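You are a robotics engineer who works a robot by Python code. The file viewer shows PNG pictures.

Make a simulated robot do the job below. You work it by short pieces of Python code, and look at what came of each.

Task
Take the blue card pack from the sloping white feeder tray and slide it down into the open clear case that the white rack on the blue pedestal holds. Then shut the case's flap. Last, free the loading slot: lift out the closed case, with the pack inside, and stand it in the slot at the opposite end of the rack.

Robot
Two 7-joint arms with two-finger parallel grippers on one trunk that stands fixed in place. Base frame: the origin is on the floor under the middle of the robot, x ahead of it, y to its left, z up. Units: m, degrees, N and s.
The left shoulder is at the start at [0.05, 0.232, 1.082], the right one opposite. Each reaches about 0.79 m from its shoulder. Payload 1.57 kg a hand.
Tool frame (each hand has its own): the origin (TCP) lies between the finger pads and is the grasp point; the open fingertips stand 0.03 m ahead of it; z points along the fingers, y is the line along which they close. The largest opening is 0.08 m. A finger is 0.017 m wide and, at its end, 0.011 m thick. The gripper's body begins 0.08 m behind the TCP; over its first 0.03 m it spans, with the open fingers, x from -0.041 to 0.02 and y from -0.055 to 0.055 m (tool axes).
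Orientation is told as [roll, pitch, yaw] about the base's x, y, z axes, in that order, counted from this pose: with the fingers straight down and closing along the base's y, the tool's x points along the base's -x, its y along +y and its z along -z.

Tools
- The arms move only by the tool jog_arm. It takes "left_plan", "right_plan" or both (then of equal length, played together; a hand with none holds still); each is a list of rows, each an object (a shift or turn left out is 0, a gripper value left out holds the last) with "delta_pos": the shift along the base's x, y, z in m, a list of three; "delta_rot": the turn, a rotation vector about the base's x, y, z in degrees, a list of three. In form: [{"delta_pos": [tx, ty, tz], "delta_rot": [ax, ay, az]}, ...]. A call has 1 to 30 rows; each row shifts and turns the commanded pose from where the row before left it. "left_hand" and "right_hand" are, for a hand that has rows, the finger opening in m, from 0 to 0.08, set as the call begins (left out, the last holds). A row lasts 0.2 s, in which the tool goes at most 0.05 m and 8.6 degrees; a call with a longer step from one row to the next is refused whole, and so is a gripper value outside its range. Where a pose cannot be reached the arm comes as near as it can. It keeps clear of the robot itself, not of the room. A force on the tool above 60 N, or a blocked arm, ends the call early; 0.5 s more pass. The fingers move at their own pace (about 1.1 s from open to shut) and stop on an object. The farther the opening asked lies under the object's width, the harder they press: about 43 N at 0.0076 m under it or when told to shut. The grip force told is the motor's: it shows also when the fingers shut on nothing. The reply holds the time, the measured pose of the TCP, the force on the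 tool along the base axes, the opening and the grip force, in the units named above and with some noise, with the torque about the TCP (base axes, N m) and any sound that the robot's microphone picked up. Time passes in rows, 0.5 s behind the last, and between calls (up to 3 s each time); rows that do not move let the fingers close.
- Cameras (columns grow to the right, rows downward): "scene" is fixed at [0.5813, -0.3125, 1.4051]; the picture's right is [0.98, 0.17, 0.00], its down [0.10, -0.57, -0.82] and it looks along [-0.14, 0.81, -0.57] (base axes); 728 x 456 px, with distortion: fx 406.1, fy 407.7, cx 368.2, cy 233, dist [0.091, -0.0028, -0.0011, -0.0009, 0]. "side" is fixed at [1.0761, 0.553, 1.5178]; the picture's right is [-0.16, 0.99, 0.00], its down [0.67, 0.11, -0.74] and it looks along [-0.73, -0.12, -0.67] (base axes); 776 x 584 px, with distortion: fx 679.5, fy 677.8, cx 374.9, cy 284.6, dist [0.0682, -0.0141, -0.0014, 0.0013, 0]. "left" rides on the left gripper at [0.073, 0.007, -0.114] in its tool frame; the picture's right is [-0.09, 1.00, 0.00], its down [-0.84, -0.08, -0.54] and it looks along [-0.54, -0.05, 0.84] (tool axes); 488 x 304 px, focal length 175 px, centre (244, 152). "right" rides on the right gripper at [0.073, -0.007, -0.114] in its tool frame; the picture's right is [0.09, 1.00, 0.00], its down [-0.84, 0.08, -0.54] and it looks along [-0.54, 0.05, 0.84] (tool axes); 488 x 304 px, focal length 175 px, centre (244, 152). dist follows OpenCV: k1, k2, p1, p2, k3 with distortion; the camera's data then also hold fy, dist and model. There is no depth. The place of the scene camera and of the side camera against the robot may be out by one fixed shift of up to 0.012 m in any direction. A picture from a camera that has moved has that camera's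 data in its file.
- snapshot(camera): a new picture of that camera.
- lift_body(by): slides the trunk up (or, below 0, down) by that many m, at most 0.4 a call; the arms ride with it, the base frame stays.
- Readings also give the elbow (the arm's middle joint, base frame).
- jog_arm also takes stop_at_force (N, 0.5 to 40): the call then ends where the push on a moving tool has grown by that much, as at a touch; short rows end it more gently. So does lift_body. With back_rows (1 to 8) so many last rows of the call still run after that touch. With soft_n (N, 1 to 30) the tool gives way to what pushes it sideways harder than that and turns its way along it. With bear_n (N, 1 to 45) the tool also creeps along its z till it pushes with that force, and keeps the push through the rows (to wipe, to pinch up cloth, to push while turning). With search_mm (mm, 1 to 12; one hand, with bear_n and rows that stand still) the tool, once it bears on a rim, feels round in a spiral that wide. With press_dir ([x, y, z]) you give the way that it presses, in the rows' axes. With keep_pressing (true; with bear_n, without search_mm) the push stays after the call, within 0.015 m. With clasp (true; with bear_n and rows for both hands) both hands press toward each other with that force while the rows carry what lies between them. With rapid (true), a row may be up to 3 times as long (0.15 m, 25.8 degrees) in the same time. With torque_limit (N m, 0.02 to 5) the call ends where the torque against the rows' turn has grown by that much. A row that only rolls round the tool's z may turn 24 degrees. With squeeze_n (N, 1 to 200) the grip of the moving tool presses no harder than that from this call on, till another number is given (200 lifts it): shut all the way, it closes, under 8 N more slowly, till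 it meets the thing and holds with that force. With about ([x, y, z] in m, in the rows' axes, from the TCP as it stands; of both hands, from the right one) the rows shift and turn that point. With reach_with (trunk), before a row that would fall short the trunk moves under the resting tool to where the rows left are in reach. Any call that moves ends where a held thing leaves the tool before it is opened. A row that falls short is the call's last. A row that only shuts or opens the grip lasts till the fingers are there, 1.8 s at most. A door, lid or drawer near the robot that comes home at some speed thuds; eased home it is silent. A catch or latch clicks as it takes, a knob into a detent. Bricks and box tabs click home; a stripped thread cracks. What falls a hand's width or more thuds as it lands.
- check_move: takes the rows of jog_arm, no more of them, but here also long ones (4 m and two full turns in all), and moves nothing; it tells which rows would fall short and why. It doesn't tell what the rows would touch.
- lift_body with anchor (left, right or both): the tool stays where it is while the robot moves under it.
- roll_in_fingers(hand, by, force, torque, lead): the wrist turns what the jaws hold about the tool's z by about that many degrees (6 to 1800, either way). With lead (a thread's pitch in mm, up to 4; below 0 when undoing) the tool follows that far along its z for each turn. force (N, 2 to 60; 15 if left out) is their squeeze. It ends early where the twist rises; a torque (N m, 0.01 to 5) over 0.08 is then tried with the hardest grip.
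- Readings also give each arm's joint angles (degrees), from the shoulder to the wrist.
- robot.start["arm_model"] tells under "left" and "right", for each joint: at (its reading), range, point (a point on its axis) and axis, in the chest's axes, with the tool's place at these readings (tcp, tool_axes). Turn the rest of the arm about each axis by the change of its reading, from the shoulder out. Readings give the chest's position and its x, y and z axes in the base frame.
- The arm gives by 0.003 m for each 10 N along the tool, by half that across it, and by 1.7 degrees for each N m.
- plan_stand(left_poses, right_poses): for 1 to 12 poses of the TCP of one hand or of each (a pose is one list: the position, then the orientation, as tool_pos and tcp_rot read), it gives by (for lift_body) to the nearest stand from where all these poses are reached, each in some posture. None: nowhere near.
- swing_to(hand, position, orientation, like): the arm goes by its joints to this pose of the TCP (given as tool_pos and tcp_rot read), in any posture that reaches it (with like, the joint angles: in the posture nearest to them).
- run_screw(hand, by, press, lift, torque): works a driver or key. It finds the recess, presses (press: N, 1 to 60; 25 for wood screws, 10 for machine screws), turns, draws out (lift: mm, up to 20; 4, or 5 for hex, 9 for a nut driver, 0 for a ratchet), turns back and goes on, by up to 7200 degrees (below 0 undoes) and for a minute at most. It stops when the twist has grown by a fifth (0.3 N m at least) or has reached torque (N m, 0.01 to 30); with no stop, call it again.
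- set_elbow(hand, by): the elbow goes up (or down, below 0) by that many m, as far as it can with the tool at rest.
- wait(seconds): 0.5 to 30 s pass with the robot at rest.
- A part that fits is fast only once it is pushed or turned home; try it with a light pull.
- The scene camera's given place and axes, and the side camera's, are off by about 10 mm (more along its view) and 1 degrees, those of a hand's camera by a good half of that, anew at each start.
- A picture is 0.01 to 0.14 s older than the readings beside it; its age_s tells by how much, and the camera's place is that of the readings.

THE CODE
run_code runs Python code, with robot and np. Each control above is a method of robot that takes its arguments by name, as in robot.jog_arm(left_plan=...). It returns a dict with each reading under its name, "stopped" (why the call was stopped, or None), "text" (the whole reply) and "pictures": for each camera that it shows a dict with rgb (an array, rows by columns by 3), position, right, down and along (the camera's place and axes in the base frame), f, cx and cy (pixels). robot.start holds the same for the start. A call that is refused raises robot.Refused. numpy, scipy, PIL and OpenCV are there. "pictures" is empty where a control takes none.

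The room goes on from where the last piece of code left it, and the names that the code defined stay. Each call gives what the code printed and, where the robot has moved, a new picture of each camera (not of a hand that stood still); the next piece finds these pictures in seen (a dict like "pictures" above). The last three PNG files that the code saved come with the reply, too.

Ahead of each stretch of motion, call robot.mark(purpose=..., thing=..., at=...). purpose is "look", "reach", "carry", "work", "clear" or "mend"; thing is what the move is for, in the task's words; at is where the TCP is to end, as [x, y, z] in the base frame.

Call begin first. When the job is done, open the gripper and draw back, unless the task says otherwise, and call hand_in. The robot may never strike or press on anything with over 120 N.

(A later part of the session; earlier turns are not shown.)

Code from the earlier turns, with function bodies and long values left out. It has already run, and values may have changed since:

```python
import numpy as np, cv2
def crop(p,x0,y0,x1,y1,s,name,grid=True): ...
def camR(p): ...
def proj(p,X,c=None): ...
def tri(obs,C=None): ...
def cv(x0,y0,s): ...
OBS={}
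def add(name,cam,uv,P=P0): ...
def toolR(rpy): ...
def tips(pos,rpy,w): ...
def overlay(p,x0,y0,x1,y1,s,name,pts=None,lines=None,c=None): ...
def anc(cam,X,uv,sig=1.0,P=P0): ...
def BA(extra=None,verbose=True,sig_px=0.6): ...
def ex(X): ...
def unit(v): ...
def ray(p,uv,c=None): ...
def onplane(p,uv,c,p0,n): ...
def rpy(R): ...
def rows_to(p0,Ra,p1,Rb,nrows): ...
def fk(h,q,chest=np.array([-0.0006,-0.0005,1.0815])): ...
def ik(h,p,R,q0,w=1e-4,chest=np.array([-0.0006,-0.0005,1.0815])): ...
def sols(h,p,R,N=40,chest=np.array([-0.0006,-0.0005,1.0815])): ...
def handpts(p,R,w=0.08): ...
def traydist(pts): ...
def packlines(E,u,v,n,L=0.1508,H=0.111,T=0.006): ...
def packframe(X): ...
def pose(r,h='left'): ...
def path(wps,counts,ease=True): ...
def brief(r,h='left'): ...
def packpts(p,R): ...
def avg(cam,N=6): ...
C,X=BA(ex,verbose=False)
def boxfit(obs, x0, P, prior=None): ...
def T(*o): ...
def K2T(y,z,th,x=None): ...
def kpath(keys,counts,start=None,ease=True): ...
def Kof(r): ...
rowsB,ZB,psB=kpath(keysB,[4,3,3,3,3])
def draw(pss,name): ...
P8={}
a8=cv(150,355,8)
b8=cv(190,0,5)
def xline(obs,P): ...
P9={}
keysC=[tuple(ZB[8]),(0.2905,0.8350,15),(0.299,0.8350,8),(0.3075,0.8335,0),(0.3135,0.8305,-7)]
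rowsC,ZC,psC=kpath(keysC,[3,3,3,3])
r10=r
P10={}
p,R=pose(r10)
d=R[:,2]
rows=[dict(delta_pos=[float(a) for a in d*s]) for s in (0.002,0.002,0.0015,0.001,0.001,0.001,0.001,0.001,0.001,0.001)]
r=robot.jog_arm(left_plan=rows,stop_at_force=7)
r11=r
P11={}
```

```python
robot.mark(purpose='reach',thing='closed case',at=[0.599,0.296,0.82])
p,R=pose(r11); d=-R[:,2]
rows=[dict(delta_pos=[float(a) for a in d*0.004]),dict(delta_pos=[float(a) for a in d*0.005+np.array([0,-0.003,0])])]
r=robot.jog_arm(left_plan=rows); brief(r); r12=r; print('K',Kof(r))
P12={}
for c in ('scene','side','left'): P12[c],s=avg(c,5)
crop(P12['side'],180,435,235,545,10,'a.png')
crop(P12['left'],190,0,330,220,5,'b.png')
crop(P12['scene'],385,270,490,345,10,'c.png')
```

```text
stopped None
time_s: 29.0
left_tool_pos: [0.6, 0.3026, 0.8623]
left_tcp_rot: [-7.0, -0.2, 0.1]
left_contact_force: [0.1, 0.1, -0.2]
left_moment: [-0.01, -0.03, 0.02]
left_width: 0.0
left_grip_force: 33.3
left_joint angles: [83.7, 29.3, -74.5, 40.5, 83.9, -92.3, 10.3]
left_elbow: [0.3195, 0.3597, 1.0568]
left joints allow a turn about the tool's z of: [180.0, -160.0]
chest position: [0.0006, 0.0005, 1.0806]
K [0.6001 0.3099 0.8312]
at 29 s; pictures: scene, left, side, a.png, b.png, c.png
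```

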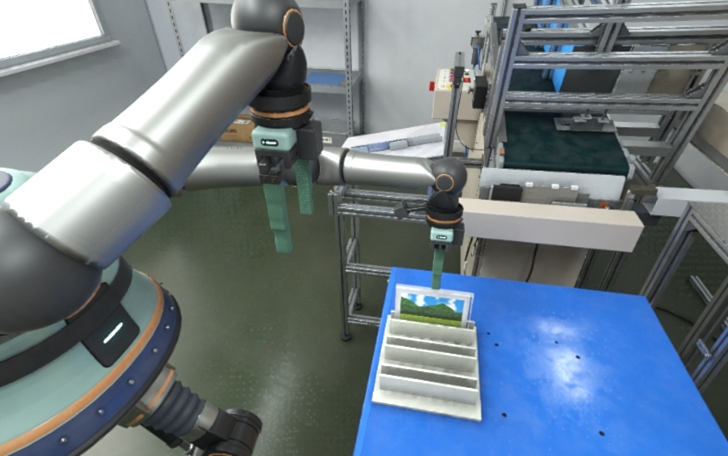

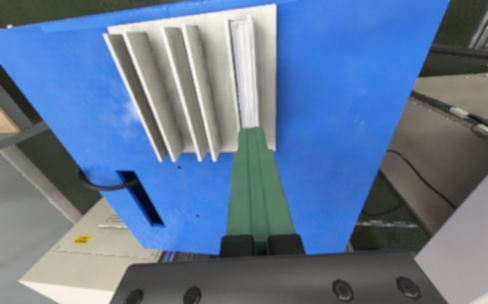

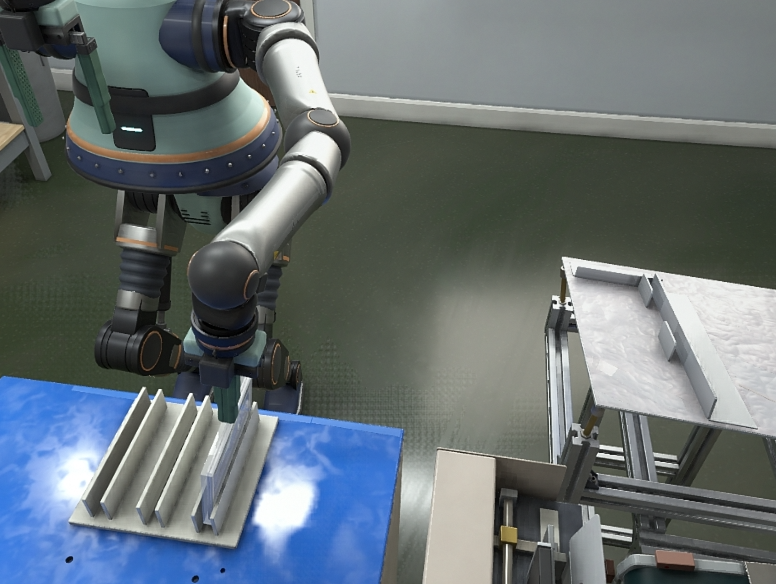

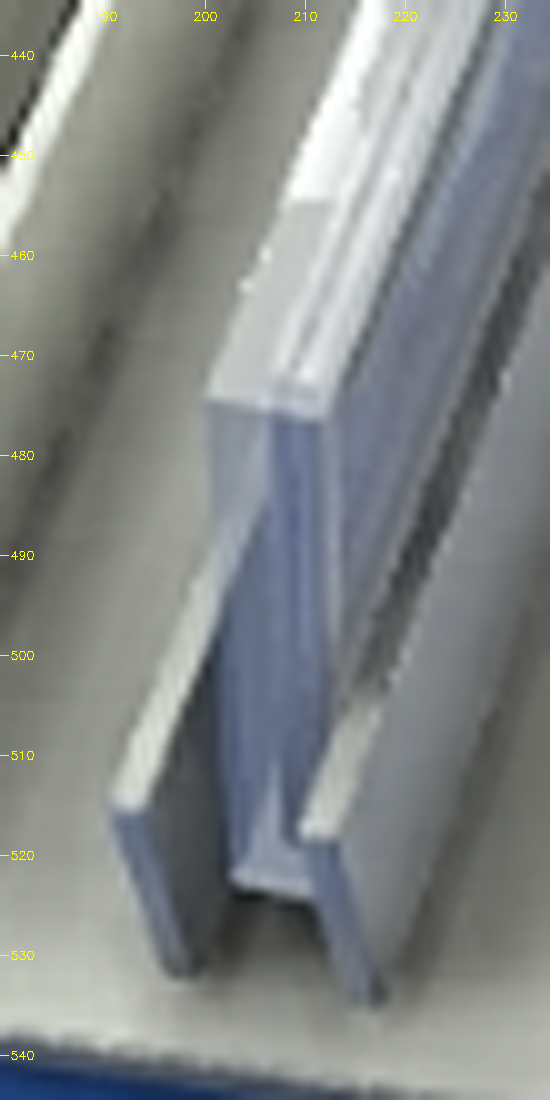

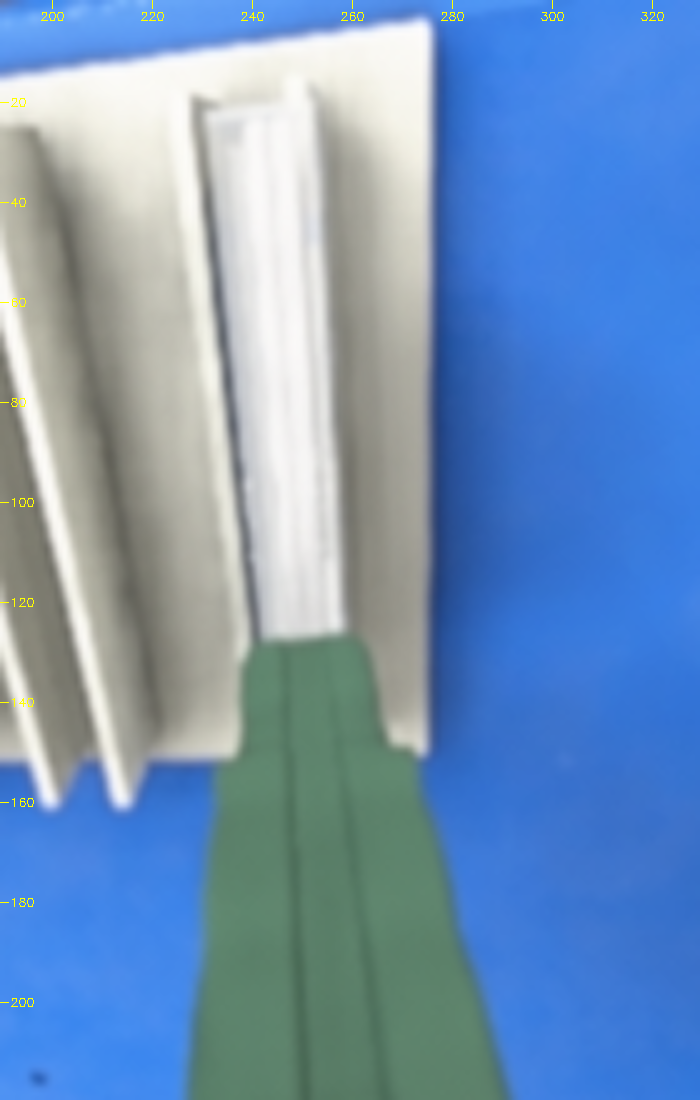

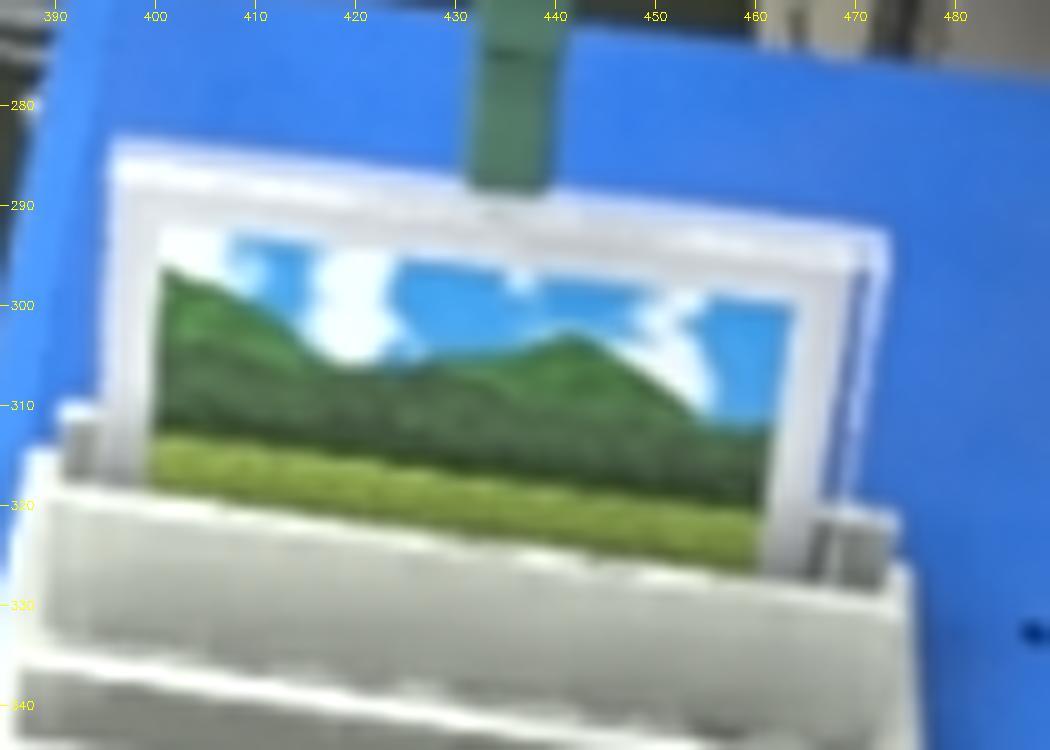

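```python
p,R=pose(r12); d=R[:,2]
tgt=p+d*0.041+np.array([-0.001,-0.0003,0])
robot.mark(purpose='reach',thing='closed case',at=[float(a) for a in tgt])
fr=np.array([0.0,0.03,0.07,0.2,0.28,0.27,0.15]); D=tgt-p
rows=[dict(delta_pos=[float(a) for a in D*f]) for f in fr]
r=robot.jog_arm(left_plan=rows,left_hand=0.036); brief(r); r13=r
if r['stopped'] is None and abs(r['left_contact_force'][2])<3:
    r=robot.jog_arm(left_plan=[{}],left_hand=0.0,squeeze_n=16); brief(r); r14=r
P14={}
for c in ('scene','side','left'): P14[c],s=avg(c,4)
crop(P14['side'],170,370,280,545,6,'a.png')
crop(P14['left'],190,0,330,240,5,'b.png')
```

```text
stopped None
time_s: 31.5
left_tool_pos: [0.5994, 0.2983, 0.8227]
left_tcp_rot: [-7.1, -0.2, 0.0]
left_contact_force: [0.1, -0.1, 0.4]
left_moment: [-0.02, 0.03, -0.01]
left_width: 0.0361
left_grip_force: 0.2
left_joint angles: [79.4, 28.8, -74.1, 40.6, 82.8, -88.2, 10.4]
left_elbow: [0.3143, 0.3567, 1.0342]
left joints allow a turn about the tool's z of: [180.0, -160.0]
chest position: [0.0006, 0.0006, 1.0806]
stopped None
time_s: 33.8
left_tool_pos: [0.5993, 0.298, 0.8228]
left_tcp_rot: [-7.2, -0.2, -0.1]
left_contact_force: [0.1, -1.9, 0.7]
left_mean force: [0.09, -0.29, 0.03]
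left_moment: [-0.16, -0.01, 0.01]
left_width: 0.0141
left_grip_force: 12.0
left_joint angles: [79.3, 28.9, -74.0, 40.7, 82.8, -88.2, 10.4]
left_elbow: [0.3143, 0.3567, 1.0342]
left joints allow a turn about the tool's z of: [180.0, -160.0]
chest position: [0.0006, 0.0006, 1.0806]
at 34 s; pictures: scene, left, side, a.png, b.png
```

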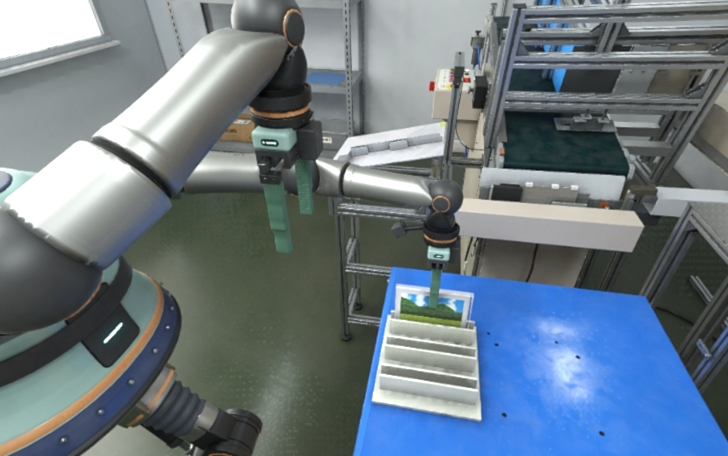

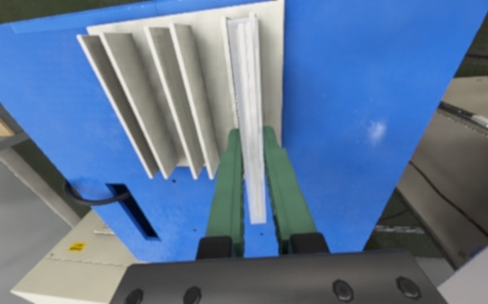

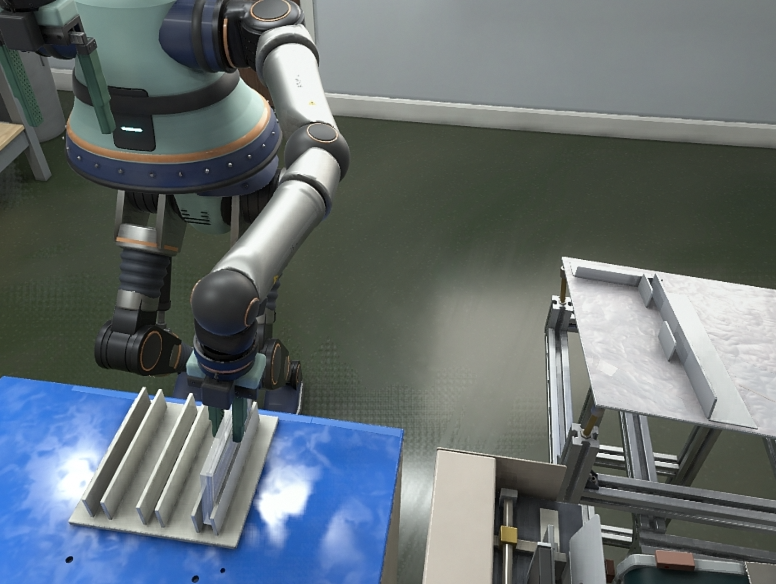

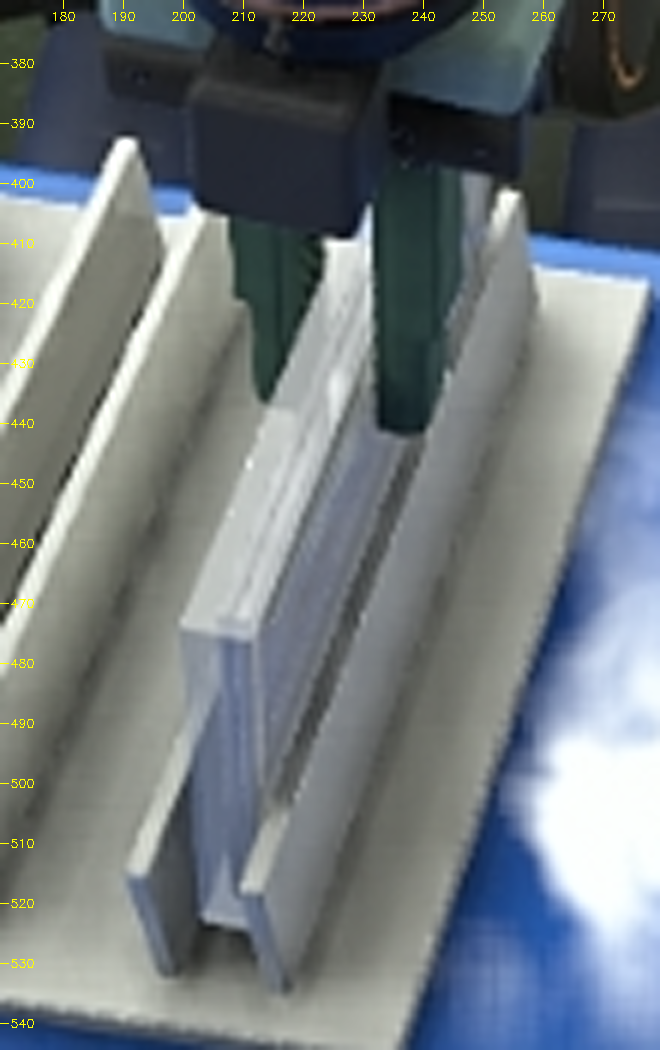

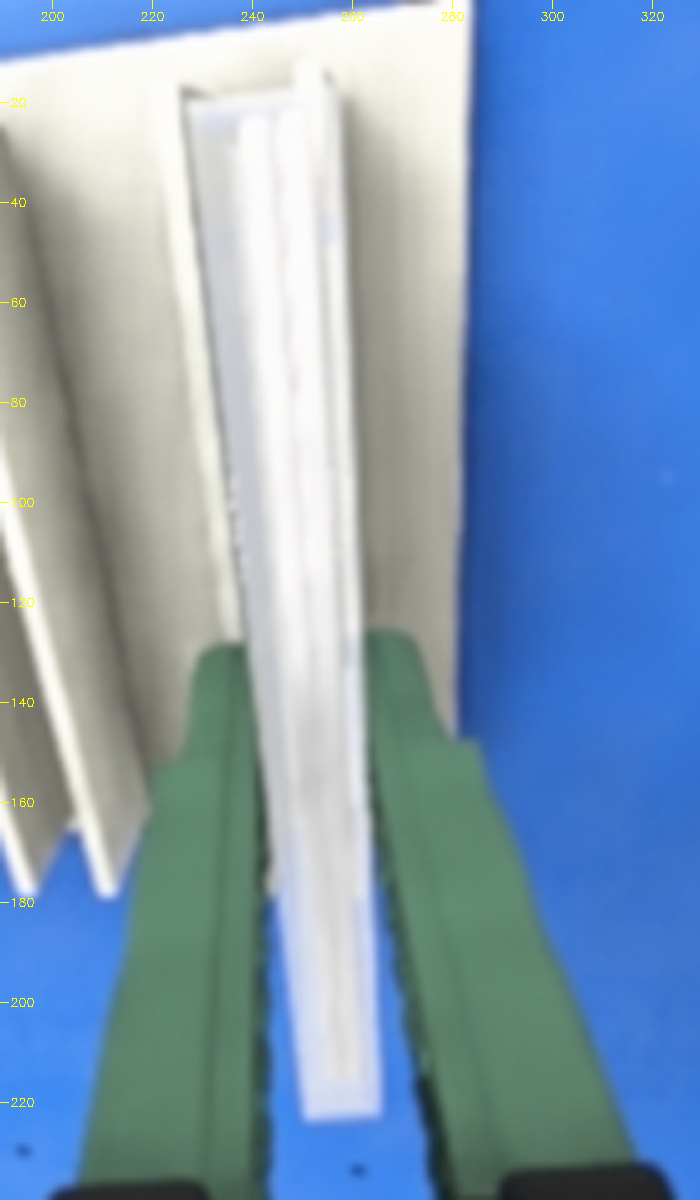

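```python
p,R=pose(r14)
Bt=np.array([0,0,0.1162])
def B2T(B,th,yaw=0.0):
    Rr=toolR([th,0,yaw]); return np.array(B)-Rr@Bt,Rr
print('B now',p+R@Bt)
wps=[(p,R),B2T([0.5997,0.2845,0.722],-3.5,0.1),B2T([0.5998,0.2848,0.757],0,0.3),B2T([0.5998,0.262,0.774],0,0.4),B2T([0.5998,0.168,0.774],0,0.4),B2T([0.5998,0.1457,0.760],0,0.4)]
rows,ps=path(wps,[3,3,2,4,3])
for pp_,RR in ps: print(pp_+RR@Bt,np.round(rpy(RR),1))
cm=robot.check_move(left_plan=rows+[dict(delta_pos=[0,0,-0.027]),dict(delta_pos=[0,0,-0.027])])['text']; print(cm)
if 'every row is in reach' in cm:
    robot.mark(purpose='carry',thing='closed case',at=[0.5998,0.1457,0.823])
    r=robot.jog_arm(left_plan=rows); brief(r); r15=r
    P15={}
    for c in ('scene','side','left'): P15[c],s=avg(c,4)
    crop(P15['side'],50,340,200,530,6,'a.png')
    crop(P15['left'],190,0,330,240,5,'b.png')
    crop(P15['scene'],365,300,495,425,8,'c.png')
```

```text
B now [0.5997 0.2834 0.7075]
rows 15 max step 0.0279 1.52
[0.5997 0.2837 0.7097] [-6.5 -0.1 -0.1]
[0.5997 0.2841 0.7151] [-5.  -0.1  0. ]
[0.5997 0.2845 0.722 ] [-3.5  0.   0.1]
[0.5997 0.2856 0.732 ] [-2.1  0.   0.2]
[0.5998 0.2865 0.7451] [-0.6  0.   0.2]
[0.5998 0.2848 0.757 ] [-0.   0.   0.3]
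[0.5998 0.2761 0.7679] [ 0.  -0.   0.4]
[0.5998 0.262  0.774 ] [-0.   0.   0.4]
[0.5998 0.2411 0.774 ] [-0.   0.   0.4]
[0.5998 0.2131 0.774 ] [-0.   0.   0.4]
[0.5998 0.1861 0.774 ] [-0.   0.   0.4]
[0.5998 0.168  0.774 ] [-0.   0.   0.4]
[0.5998 0.1573 0.7704] [-0.   0.   0.4]
[0.5998 0.149  0.7636] [-0.   0.   0.4]
[0.5998 0.1457 0.76  ] [-0.   0.   0.4]
every row is in reach
stopped None
time_s: 37.3
left_tool_pos: [0.5998, 0.1464, 0.8763]
left_tcp_rot: [0.3, 0.2, 0.5]
left_contact_force: [0.0, 0.3, -0.2]
left_moment: [-0.02, 0.02, 0.0]
left_width: 0.0141
left_grip_force: 12.5
left_joint angles: [85.3, 10.6, -75.8, 41.1, 76.8, -95.5, 29.7]
left_elbow: [0.3415, 0.2673, 1.0627]
left joints allow a turn about the tool's z of: [200.0, -140.0]
chest position: [0.0003, 0.0009, 1.0846]
at 37 s; pictures: scene, left, side, a.png, b.png, c.png
```

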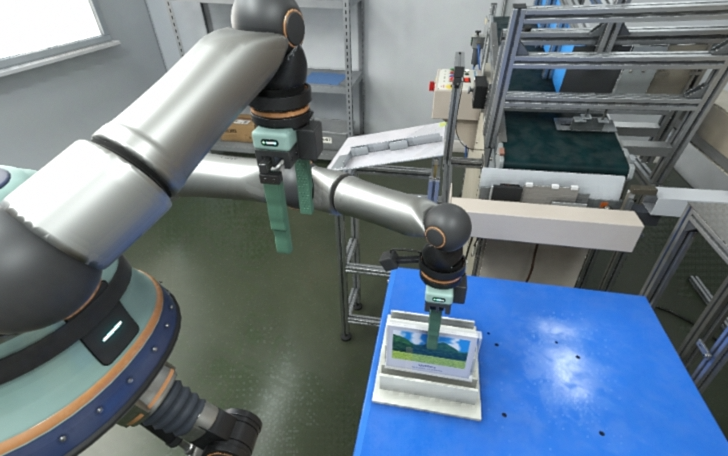

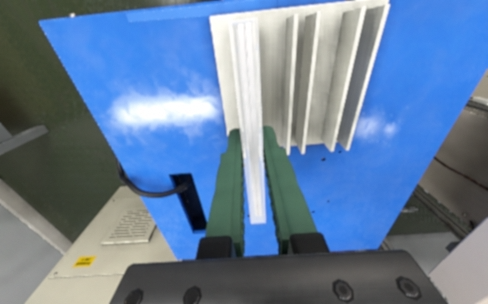

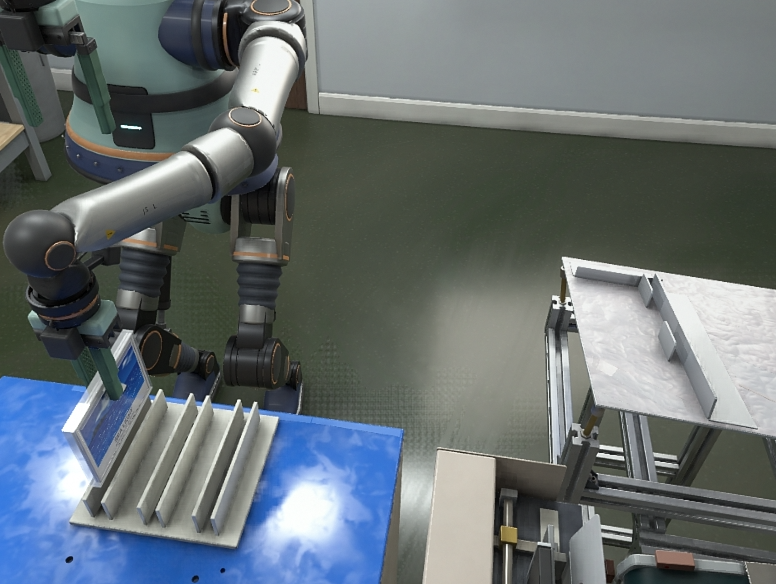

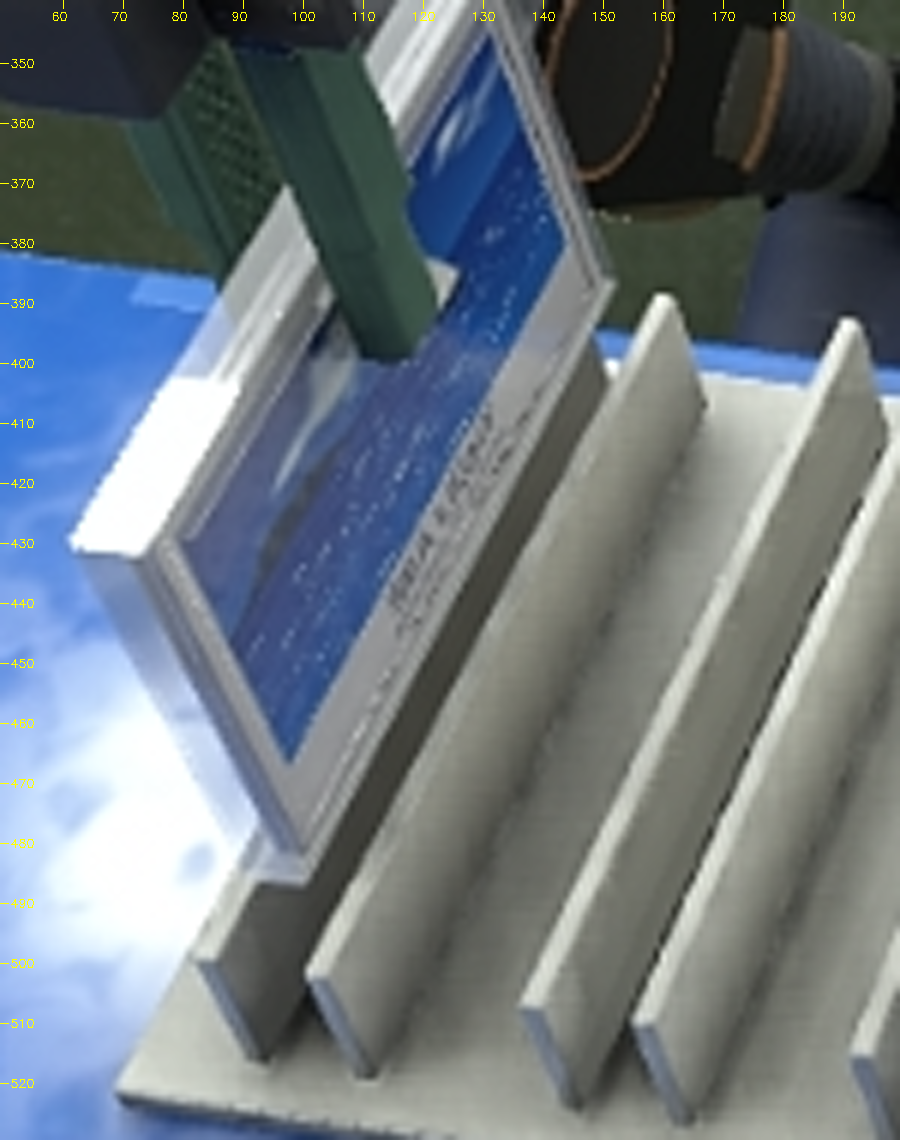

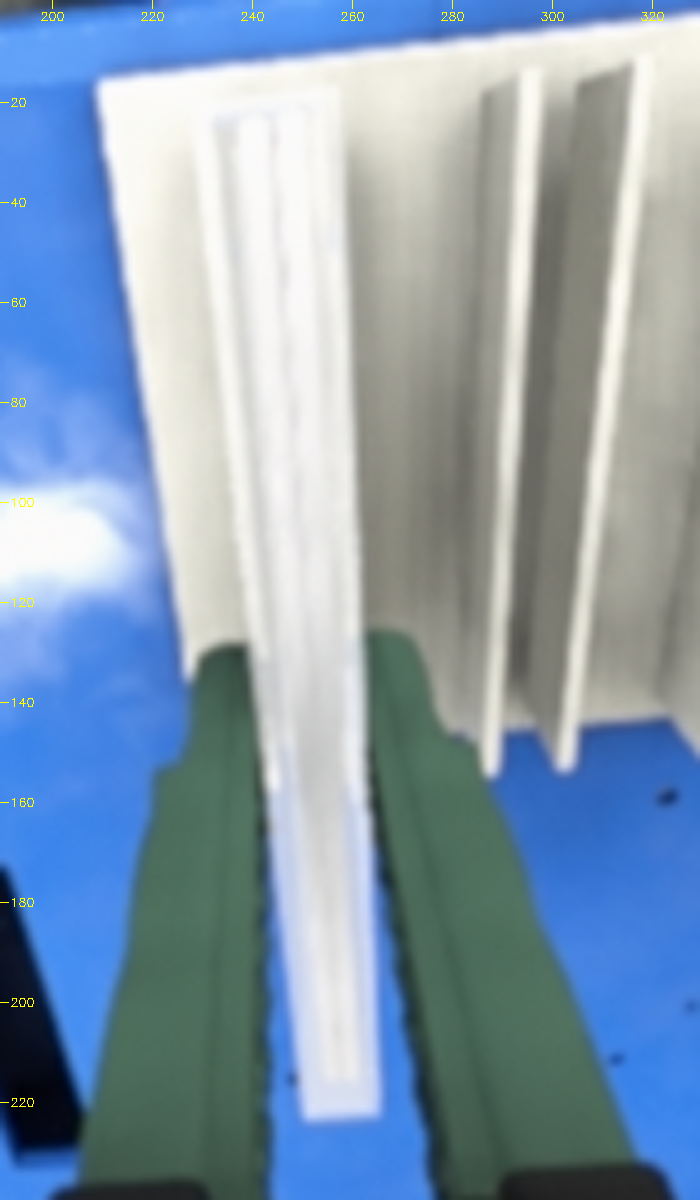

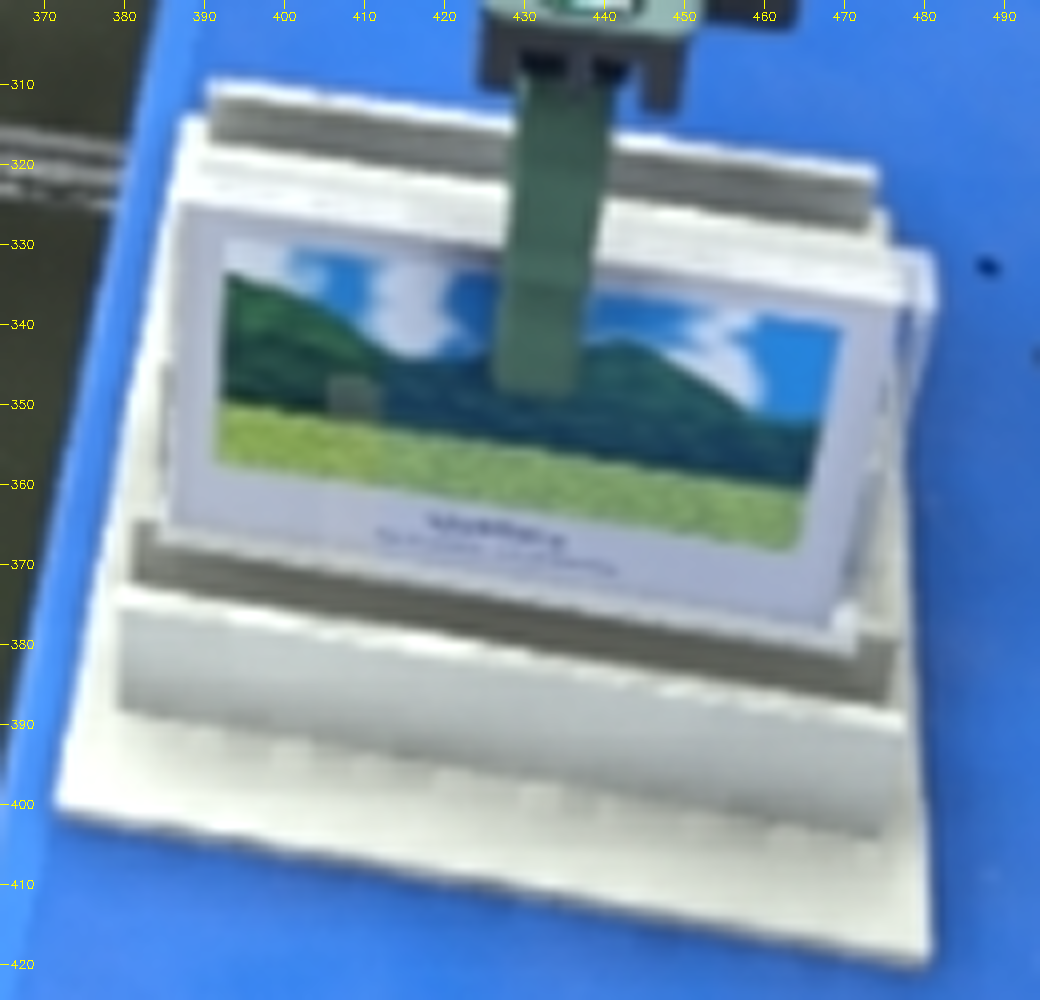

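```python
g=cv(50,340,6); h=cv(365,300,8)
cobs=[('side',(1,-1,0),g(68,548)),('side',(1,1,0),g(147,558)),('side',(1,1,1),g(305,885)),('side',(1,-1,1),g(248,877)),('side',(-1,1,1),g(615,284)),
('scene',(-1,-1,1),h(160,541)),('scene',(1,-1,1),h(855,656)),('scene',(1,-1,0),h(937,310)),('scene',(1,1,0),h(934,252))]
xq,res,corner=boxfit(cobs,np.array([0.6,0.146,0.878,0,0,0.4,0.1585,0.0135,0.1185]),P15,prior=np.array([1,1,1,5,5,5,0.001,0.0005,0.002])); print(xq,np.round(res,1))
print('bottom',corner(xq,(-1,0,1)),corner(xq,(0,0,1)),corner(xq,(1,0,1)))
print('slot',(X['w1m']+X['w2m'])/2,(X['w1p']+X['w2p'])/2)
print('w1p,w2p,w2m now',g(206,962),g(317,977),g(665,295),' before',OBS['w1p'][0][2],OBS['w2p'][0][2],OBS['w2m'][0][2])
```

```text
[ 0.5998  0.1467  0.8791 -0.0336  0.7953  0.3658  0.1579  0.0138  0.1159] [ 0.8 -0.2 -0.5 -0.3  0.6  0.1 -0.6  0.   0.1 -0.1 -0.1  0.1  0.   0.1  0.4 -0.2  0.3  0.6 -0.   0.   0.  -0.   0.1 -0.  -0.3  0.2 -0.5]
bottom [0.5192 0.1461 0.7643] [0.5982 0.1466 0.7632] [0.6771 0.1471 0.7621]
slot [0.5099 0.145  0.7498] [0.6895 0.1463 0.7499]
w1p,w2p,w2m now (83.83333333333334, 499.83333333333337) (102.33333333333334, 502.33333333333337) (160.33333333333331, 388.6666666666667)  before (83.7, 499.3) (101.9, 502.1) (159.5, 388.7)
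at 37 s; pictures: none, as the robot has not moved
```

```python
robot.mark(purpose='carry',thing='closed case',at=[0.5998,0.146,0.823])
rows=[dict(delta_pos=[0.0003,-0.0003,-0.004],delta_rot=[-0.1,-0.25,0]),dict(delta_pos=[0,0,-0.005],delta_rot=[-0.1,-0.25,0])]+[dict(delta_pos=[0,0,-0.005]) for _ in range(8)]+[dict(delta_pos=[0,0,-0.002])]+[dict(delta_pos=[0,0,-0.0012]) for _ in range(7)]
r=robot.jog_arm(left_plan=rows,stop_at_force=3); brief(r); r16=r
P16={}
for c in ('scene','side'): P16[c],s=avg(c,4)
crop(P16['side'],55,355,205,545,6,'a.png')
crop(P16['scene'],365,300,495,425,8,'c.png')
```

```text
stopped stopped in row 16 (left hand): the force on the tool changed by as much as was asked; the commanded pose now lies on the row's line, as far along as the tool got
time_s: 41.0
left_tool_pos: [0.5996, 0.1451, 0.8214]
left_tcp_rot: [0.2, -0.5, 0.4]
left_contact_force: [0.6, 0.0, 0.3]
left_moment: [0.02, 0.05, 0.03]
left_width: 0.0142
left_grip_force: 13.4
left_joint angles: [79.9, 10.4, -76.1, 40.7, 74.1, -89.9, 29.3]
left_elbow: [0.3397, 0.2662, 1.0391]
left joints allow a turn about the tool's z of: [200.0, -140.0]
chest position: [0.0002, 0.0009, 1.0846]
stopped in row 16 (left hand): the force on the tool changed by as much as was asked; the commanded pose now lies on the row's line, as far along as the tool got
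at 41 s; pictures: scene, left, side, a.png, c.png
```

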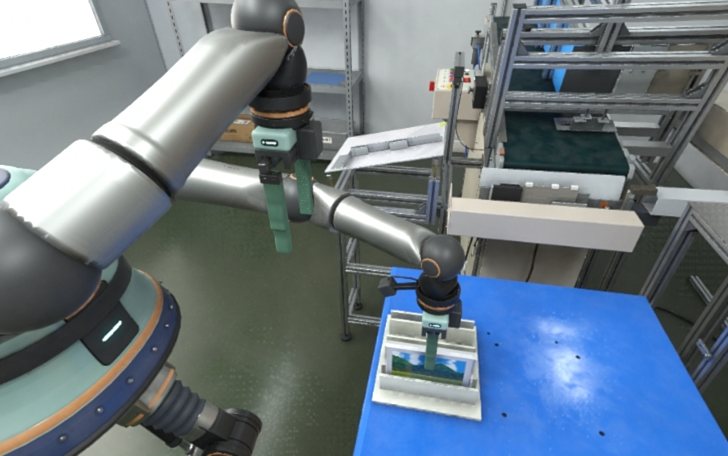

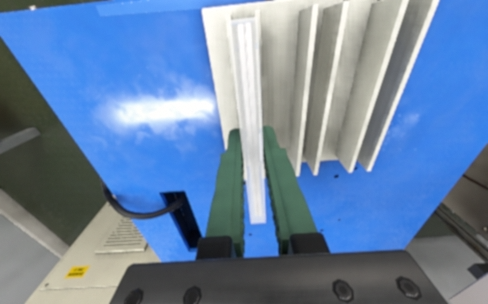

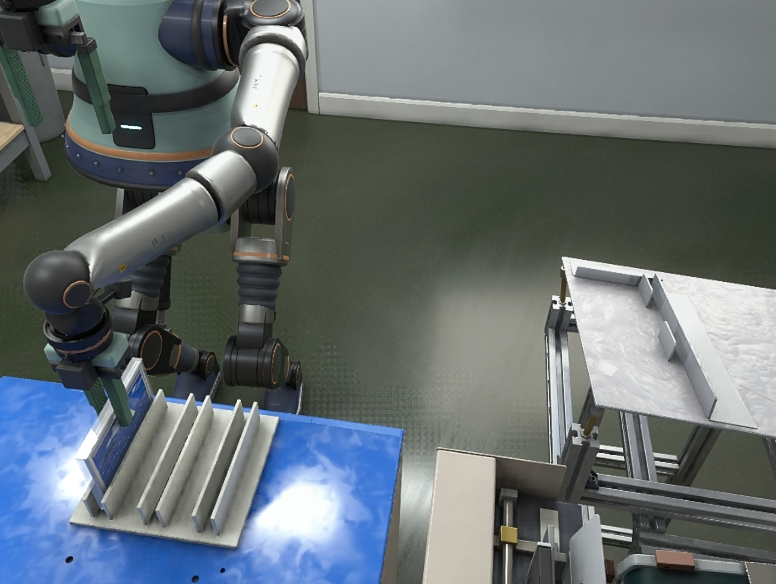

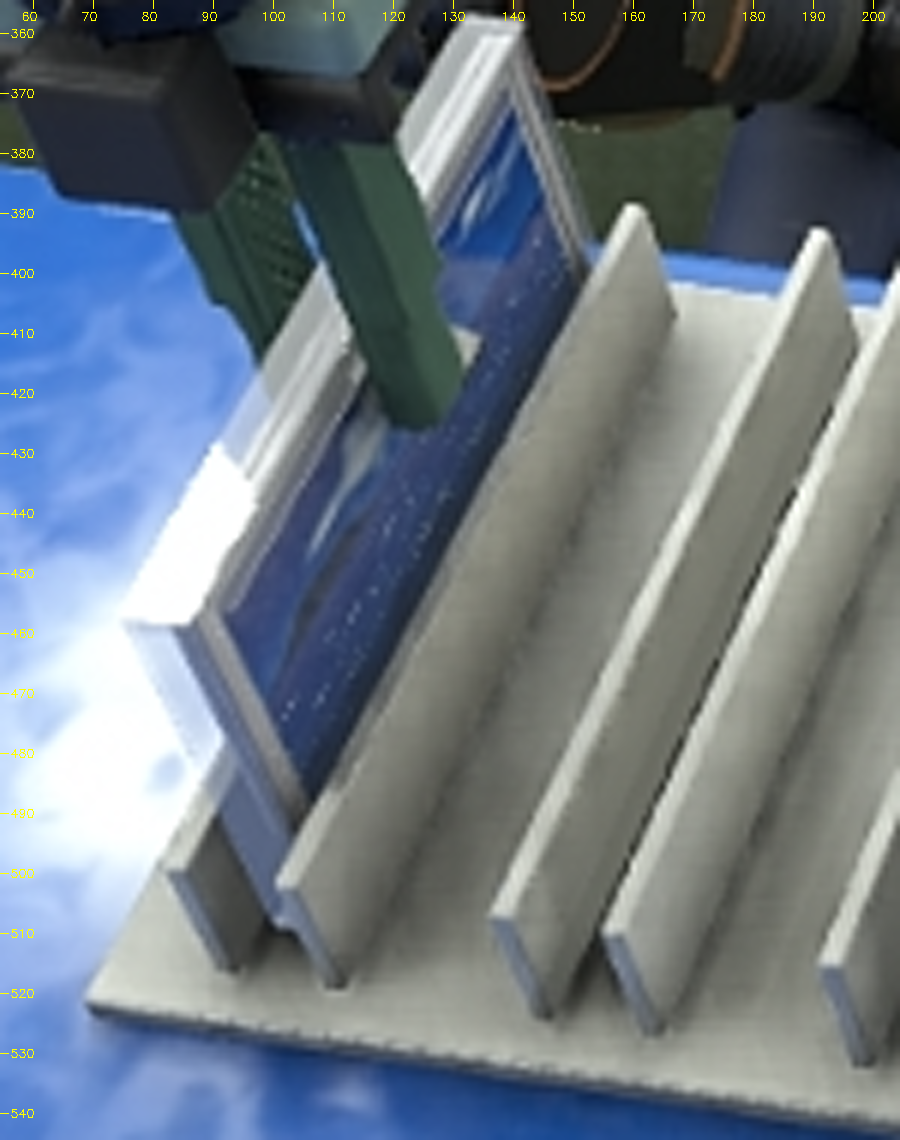

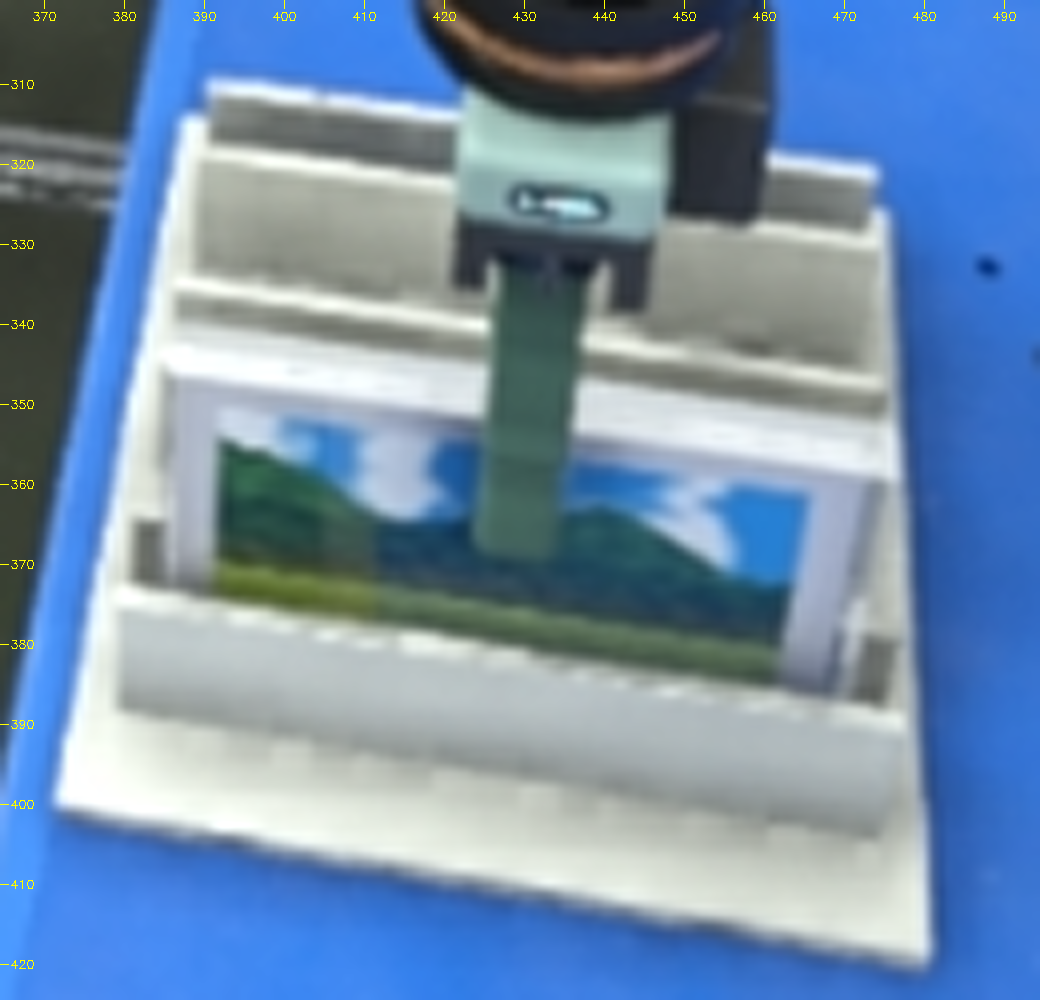

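```python
p,R=pose(r16); END=np.array([0.55,0.23,0.96])
rows,ps=path([(p,R),(p+[0,0,0.055],R),(END,R)],[3,5])
rows=[{},{},{}]+rows
cm=robot.check_move(left_plan=rows)['text']; print(cm)
if 'every row is in reach' in cm:
    robot.mark(purpose='clear',thing='closed case',at=[float(a) for a in END])
    r=robot.jog_arm(left_plan=rows,left_hand=0.08); brief(r); r17=r
    P17={}
    for c in ('scene','side','left'): P17[c],s=avg(c,5)
    crop(P17['side'],55,345,285,555,5,'a.png')
    crop(P17['scene'],365,300,495,425,8,'b.png')
    crop(P17['left'],130,20,330,220,5,'c.png')
```

```text
rows 8 max step 0.0356 0.0
every row is in reach
stopped None
time_s: 44.5
left_tool_pos: [0.5486, 0.2314, 0.9621]
left_tcp_rot: [0.1, -0.4, 0.4]
left_contact_force: [0.8, 0.3, -0.5]
left_moment: [-0.01, -0.04, 0.01]
left_width: 0.0796
left_grip_force: 0.1
left_joint angles: [90.3, 31.5, -71.9, 67.3, 82.7, -106.6, 35.1]
left_elbow: [0.3097, 0.371, 1.0918]
left joints allow a turn about the tool's z of: [200.0, -140.0]
chest position: [0.0001, 0.0008, 1.0846]
at 44 s; pictures: scene, left, side, a.png, b.png, c.png
```

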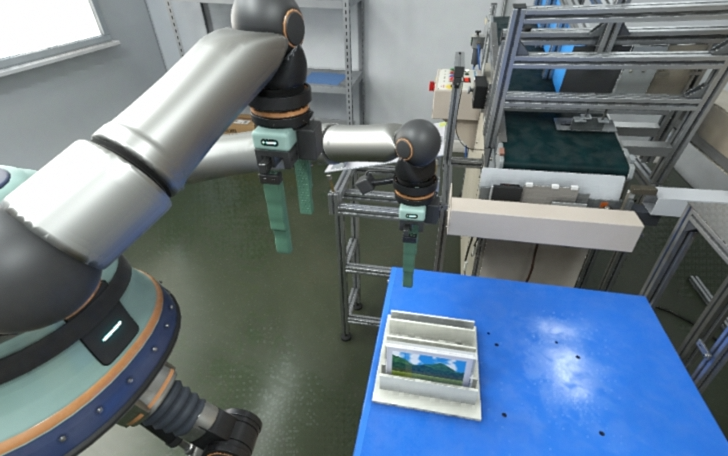

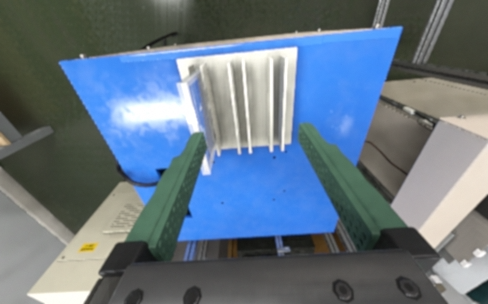

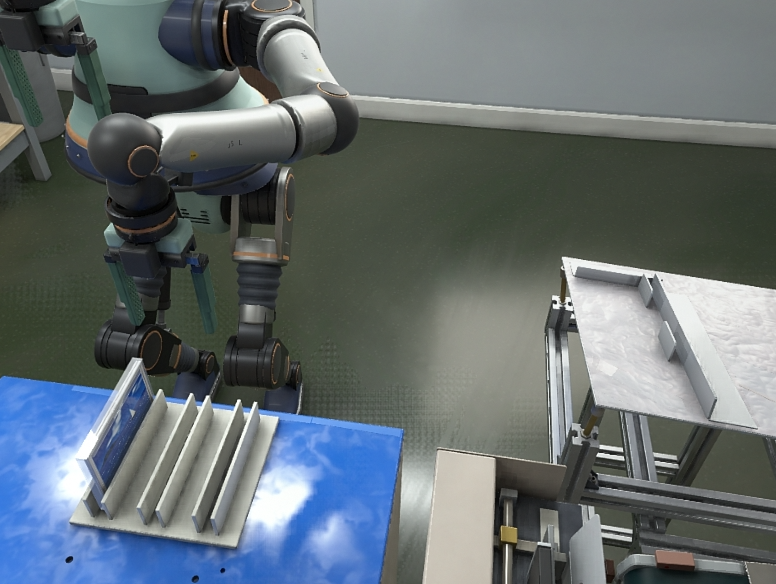

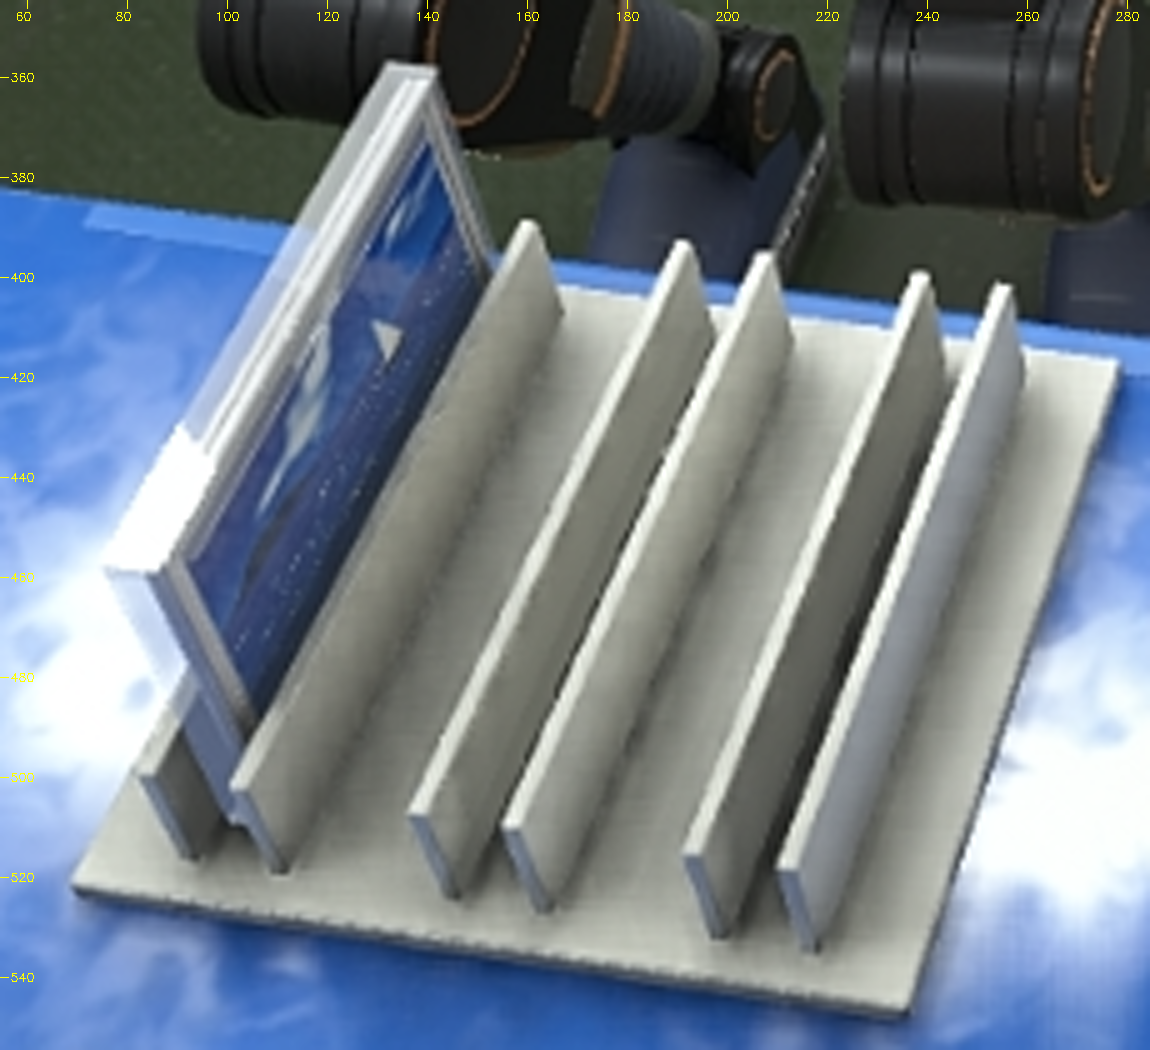

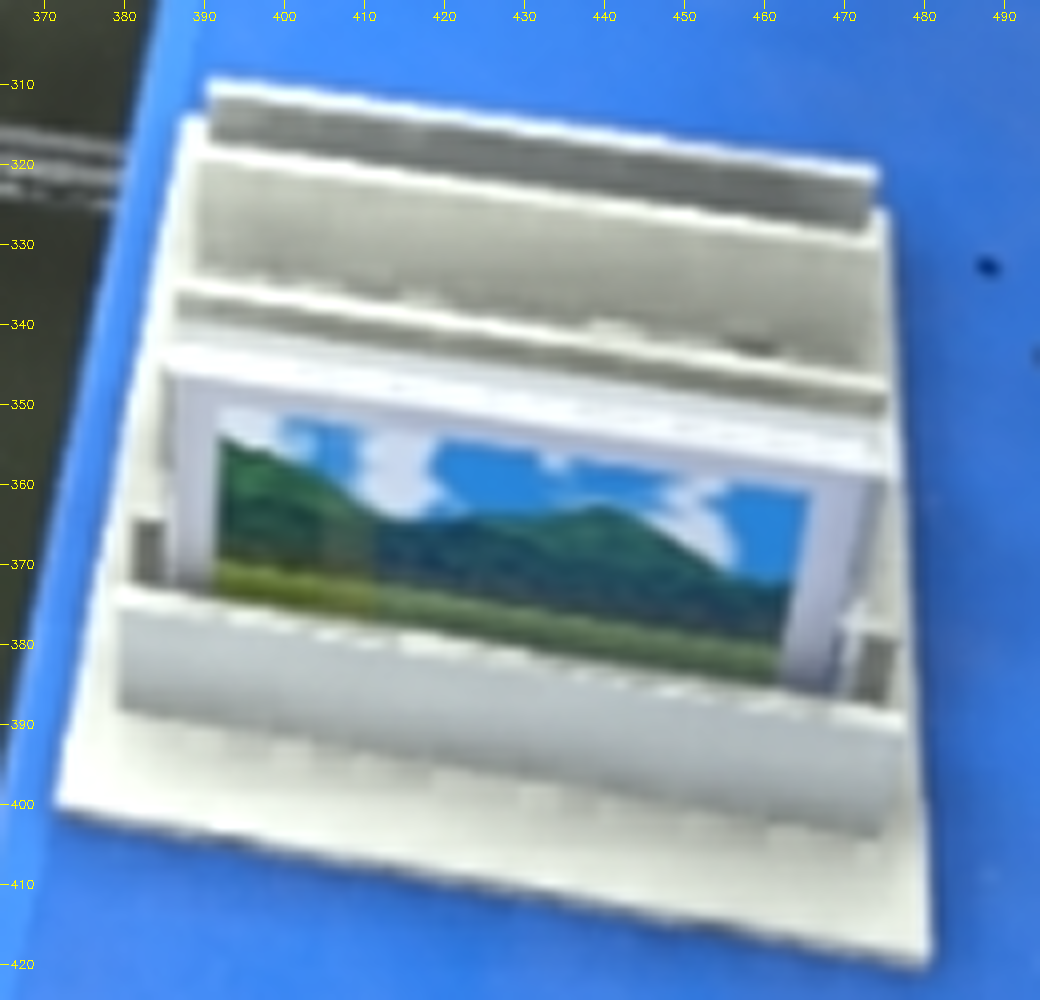

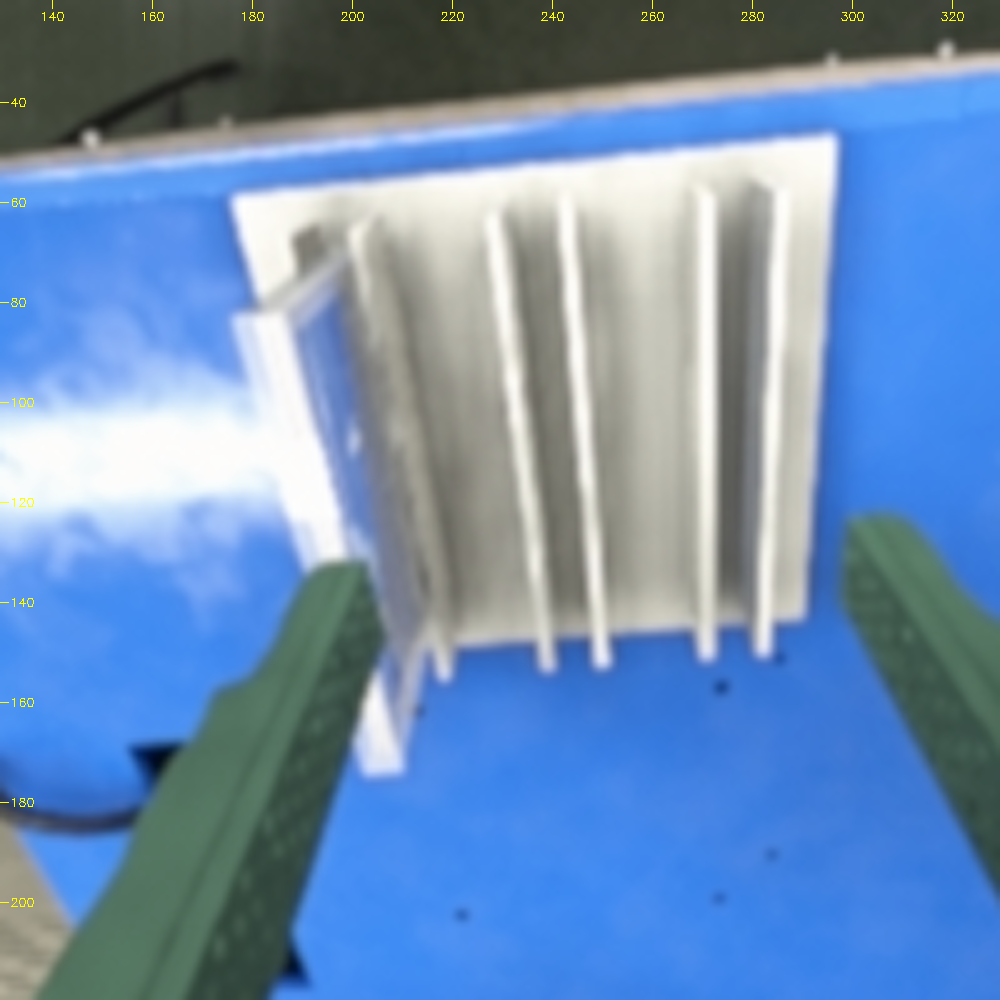

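Request:
hand_in()

```text
Handed in.
```

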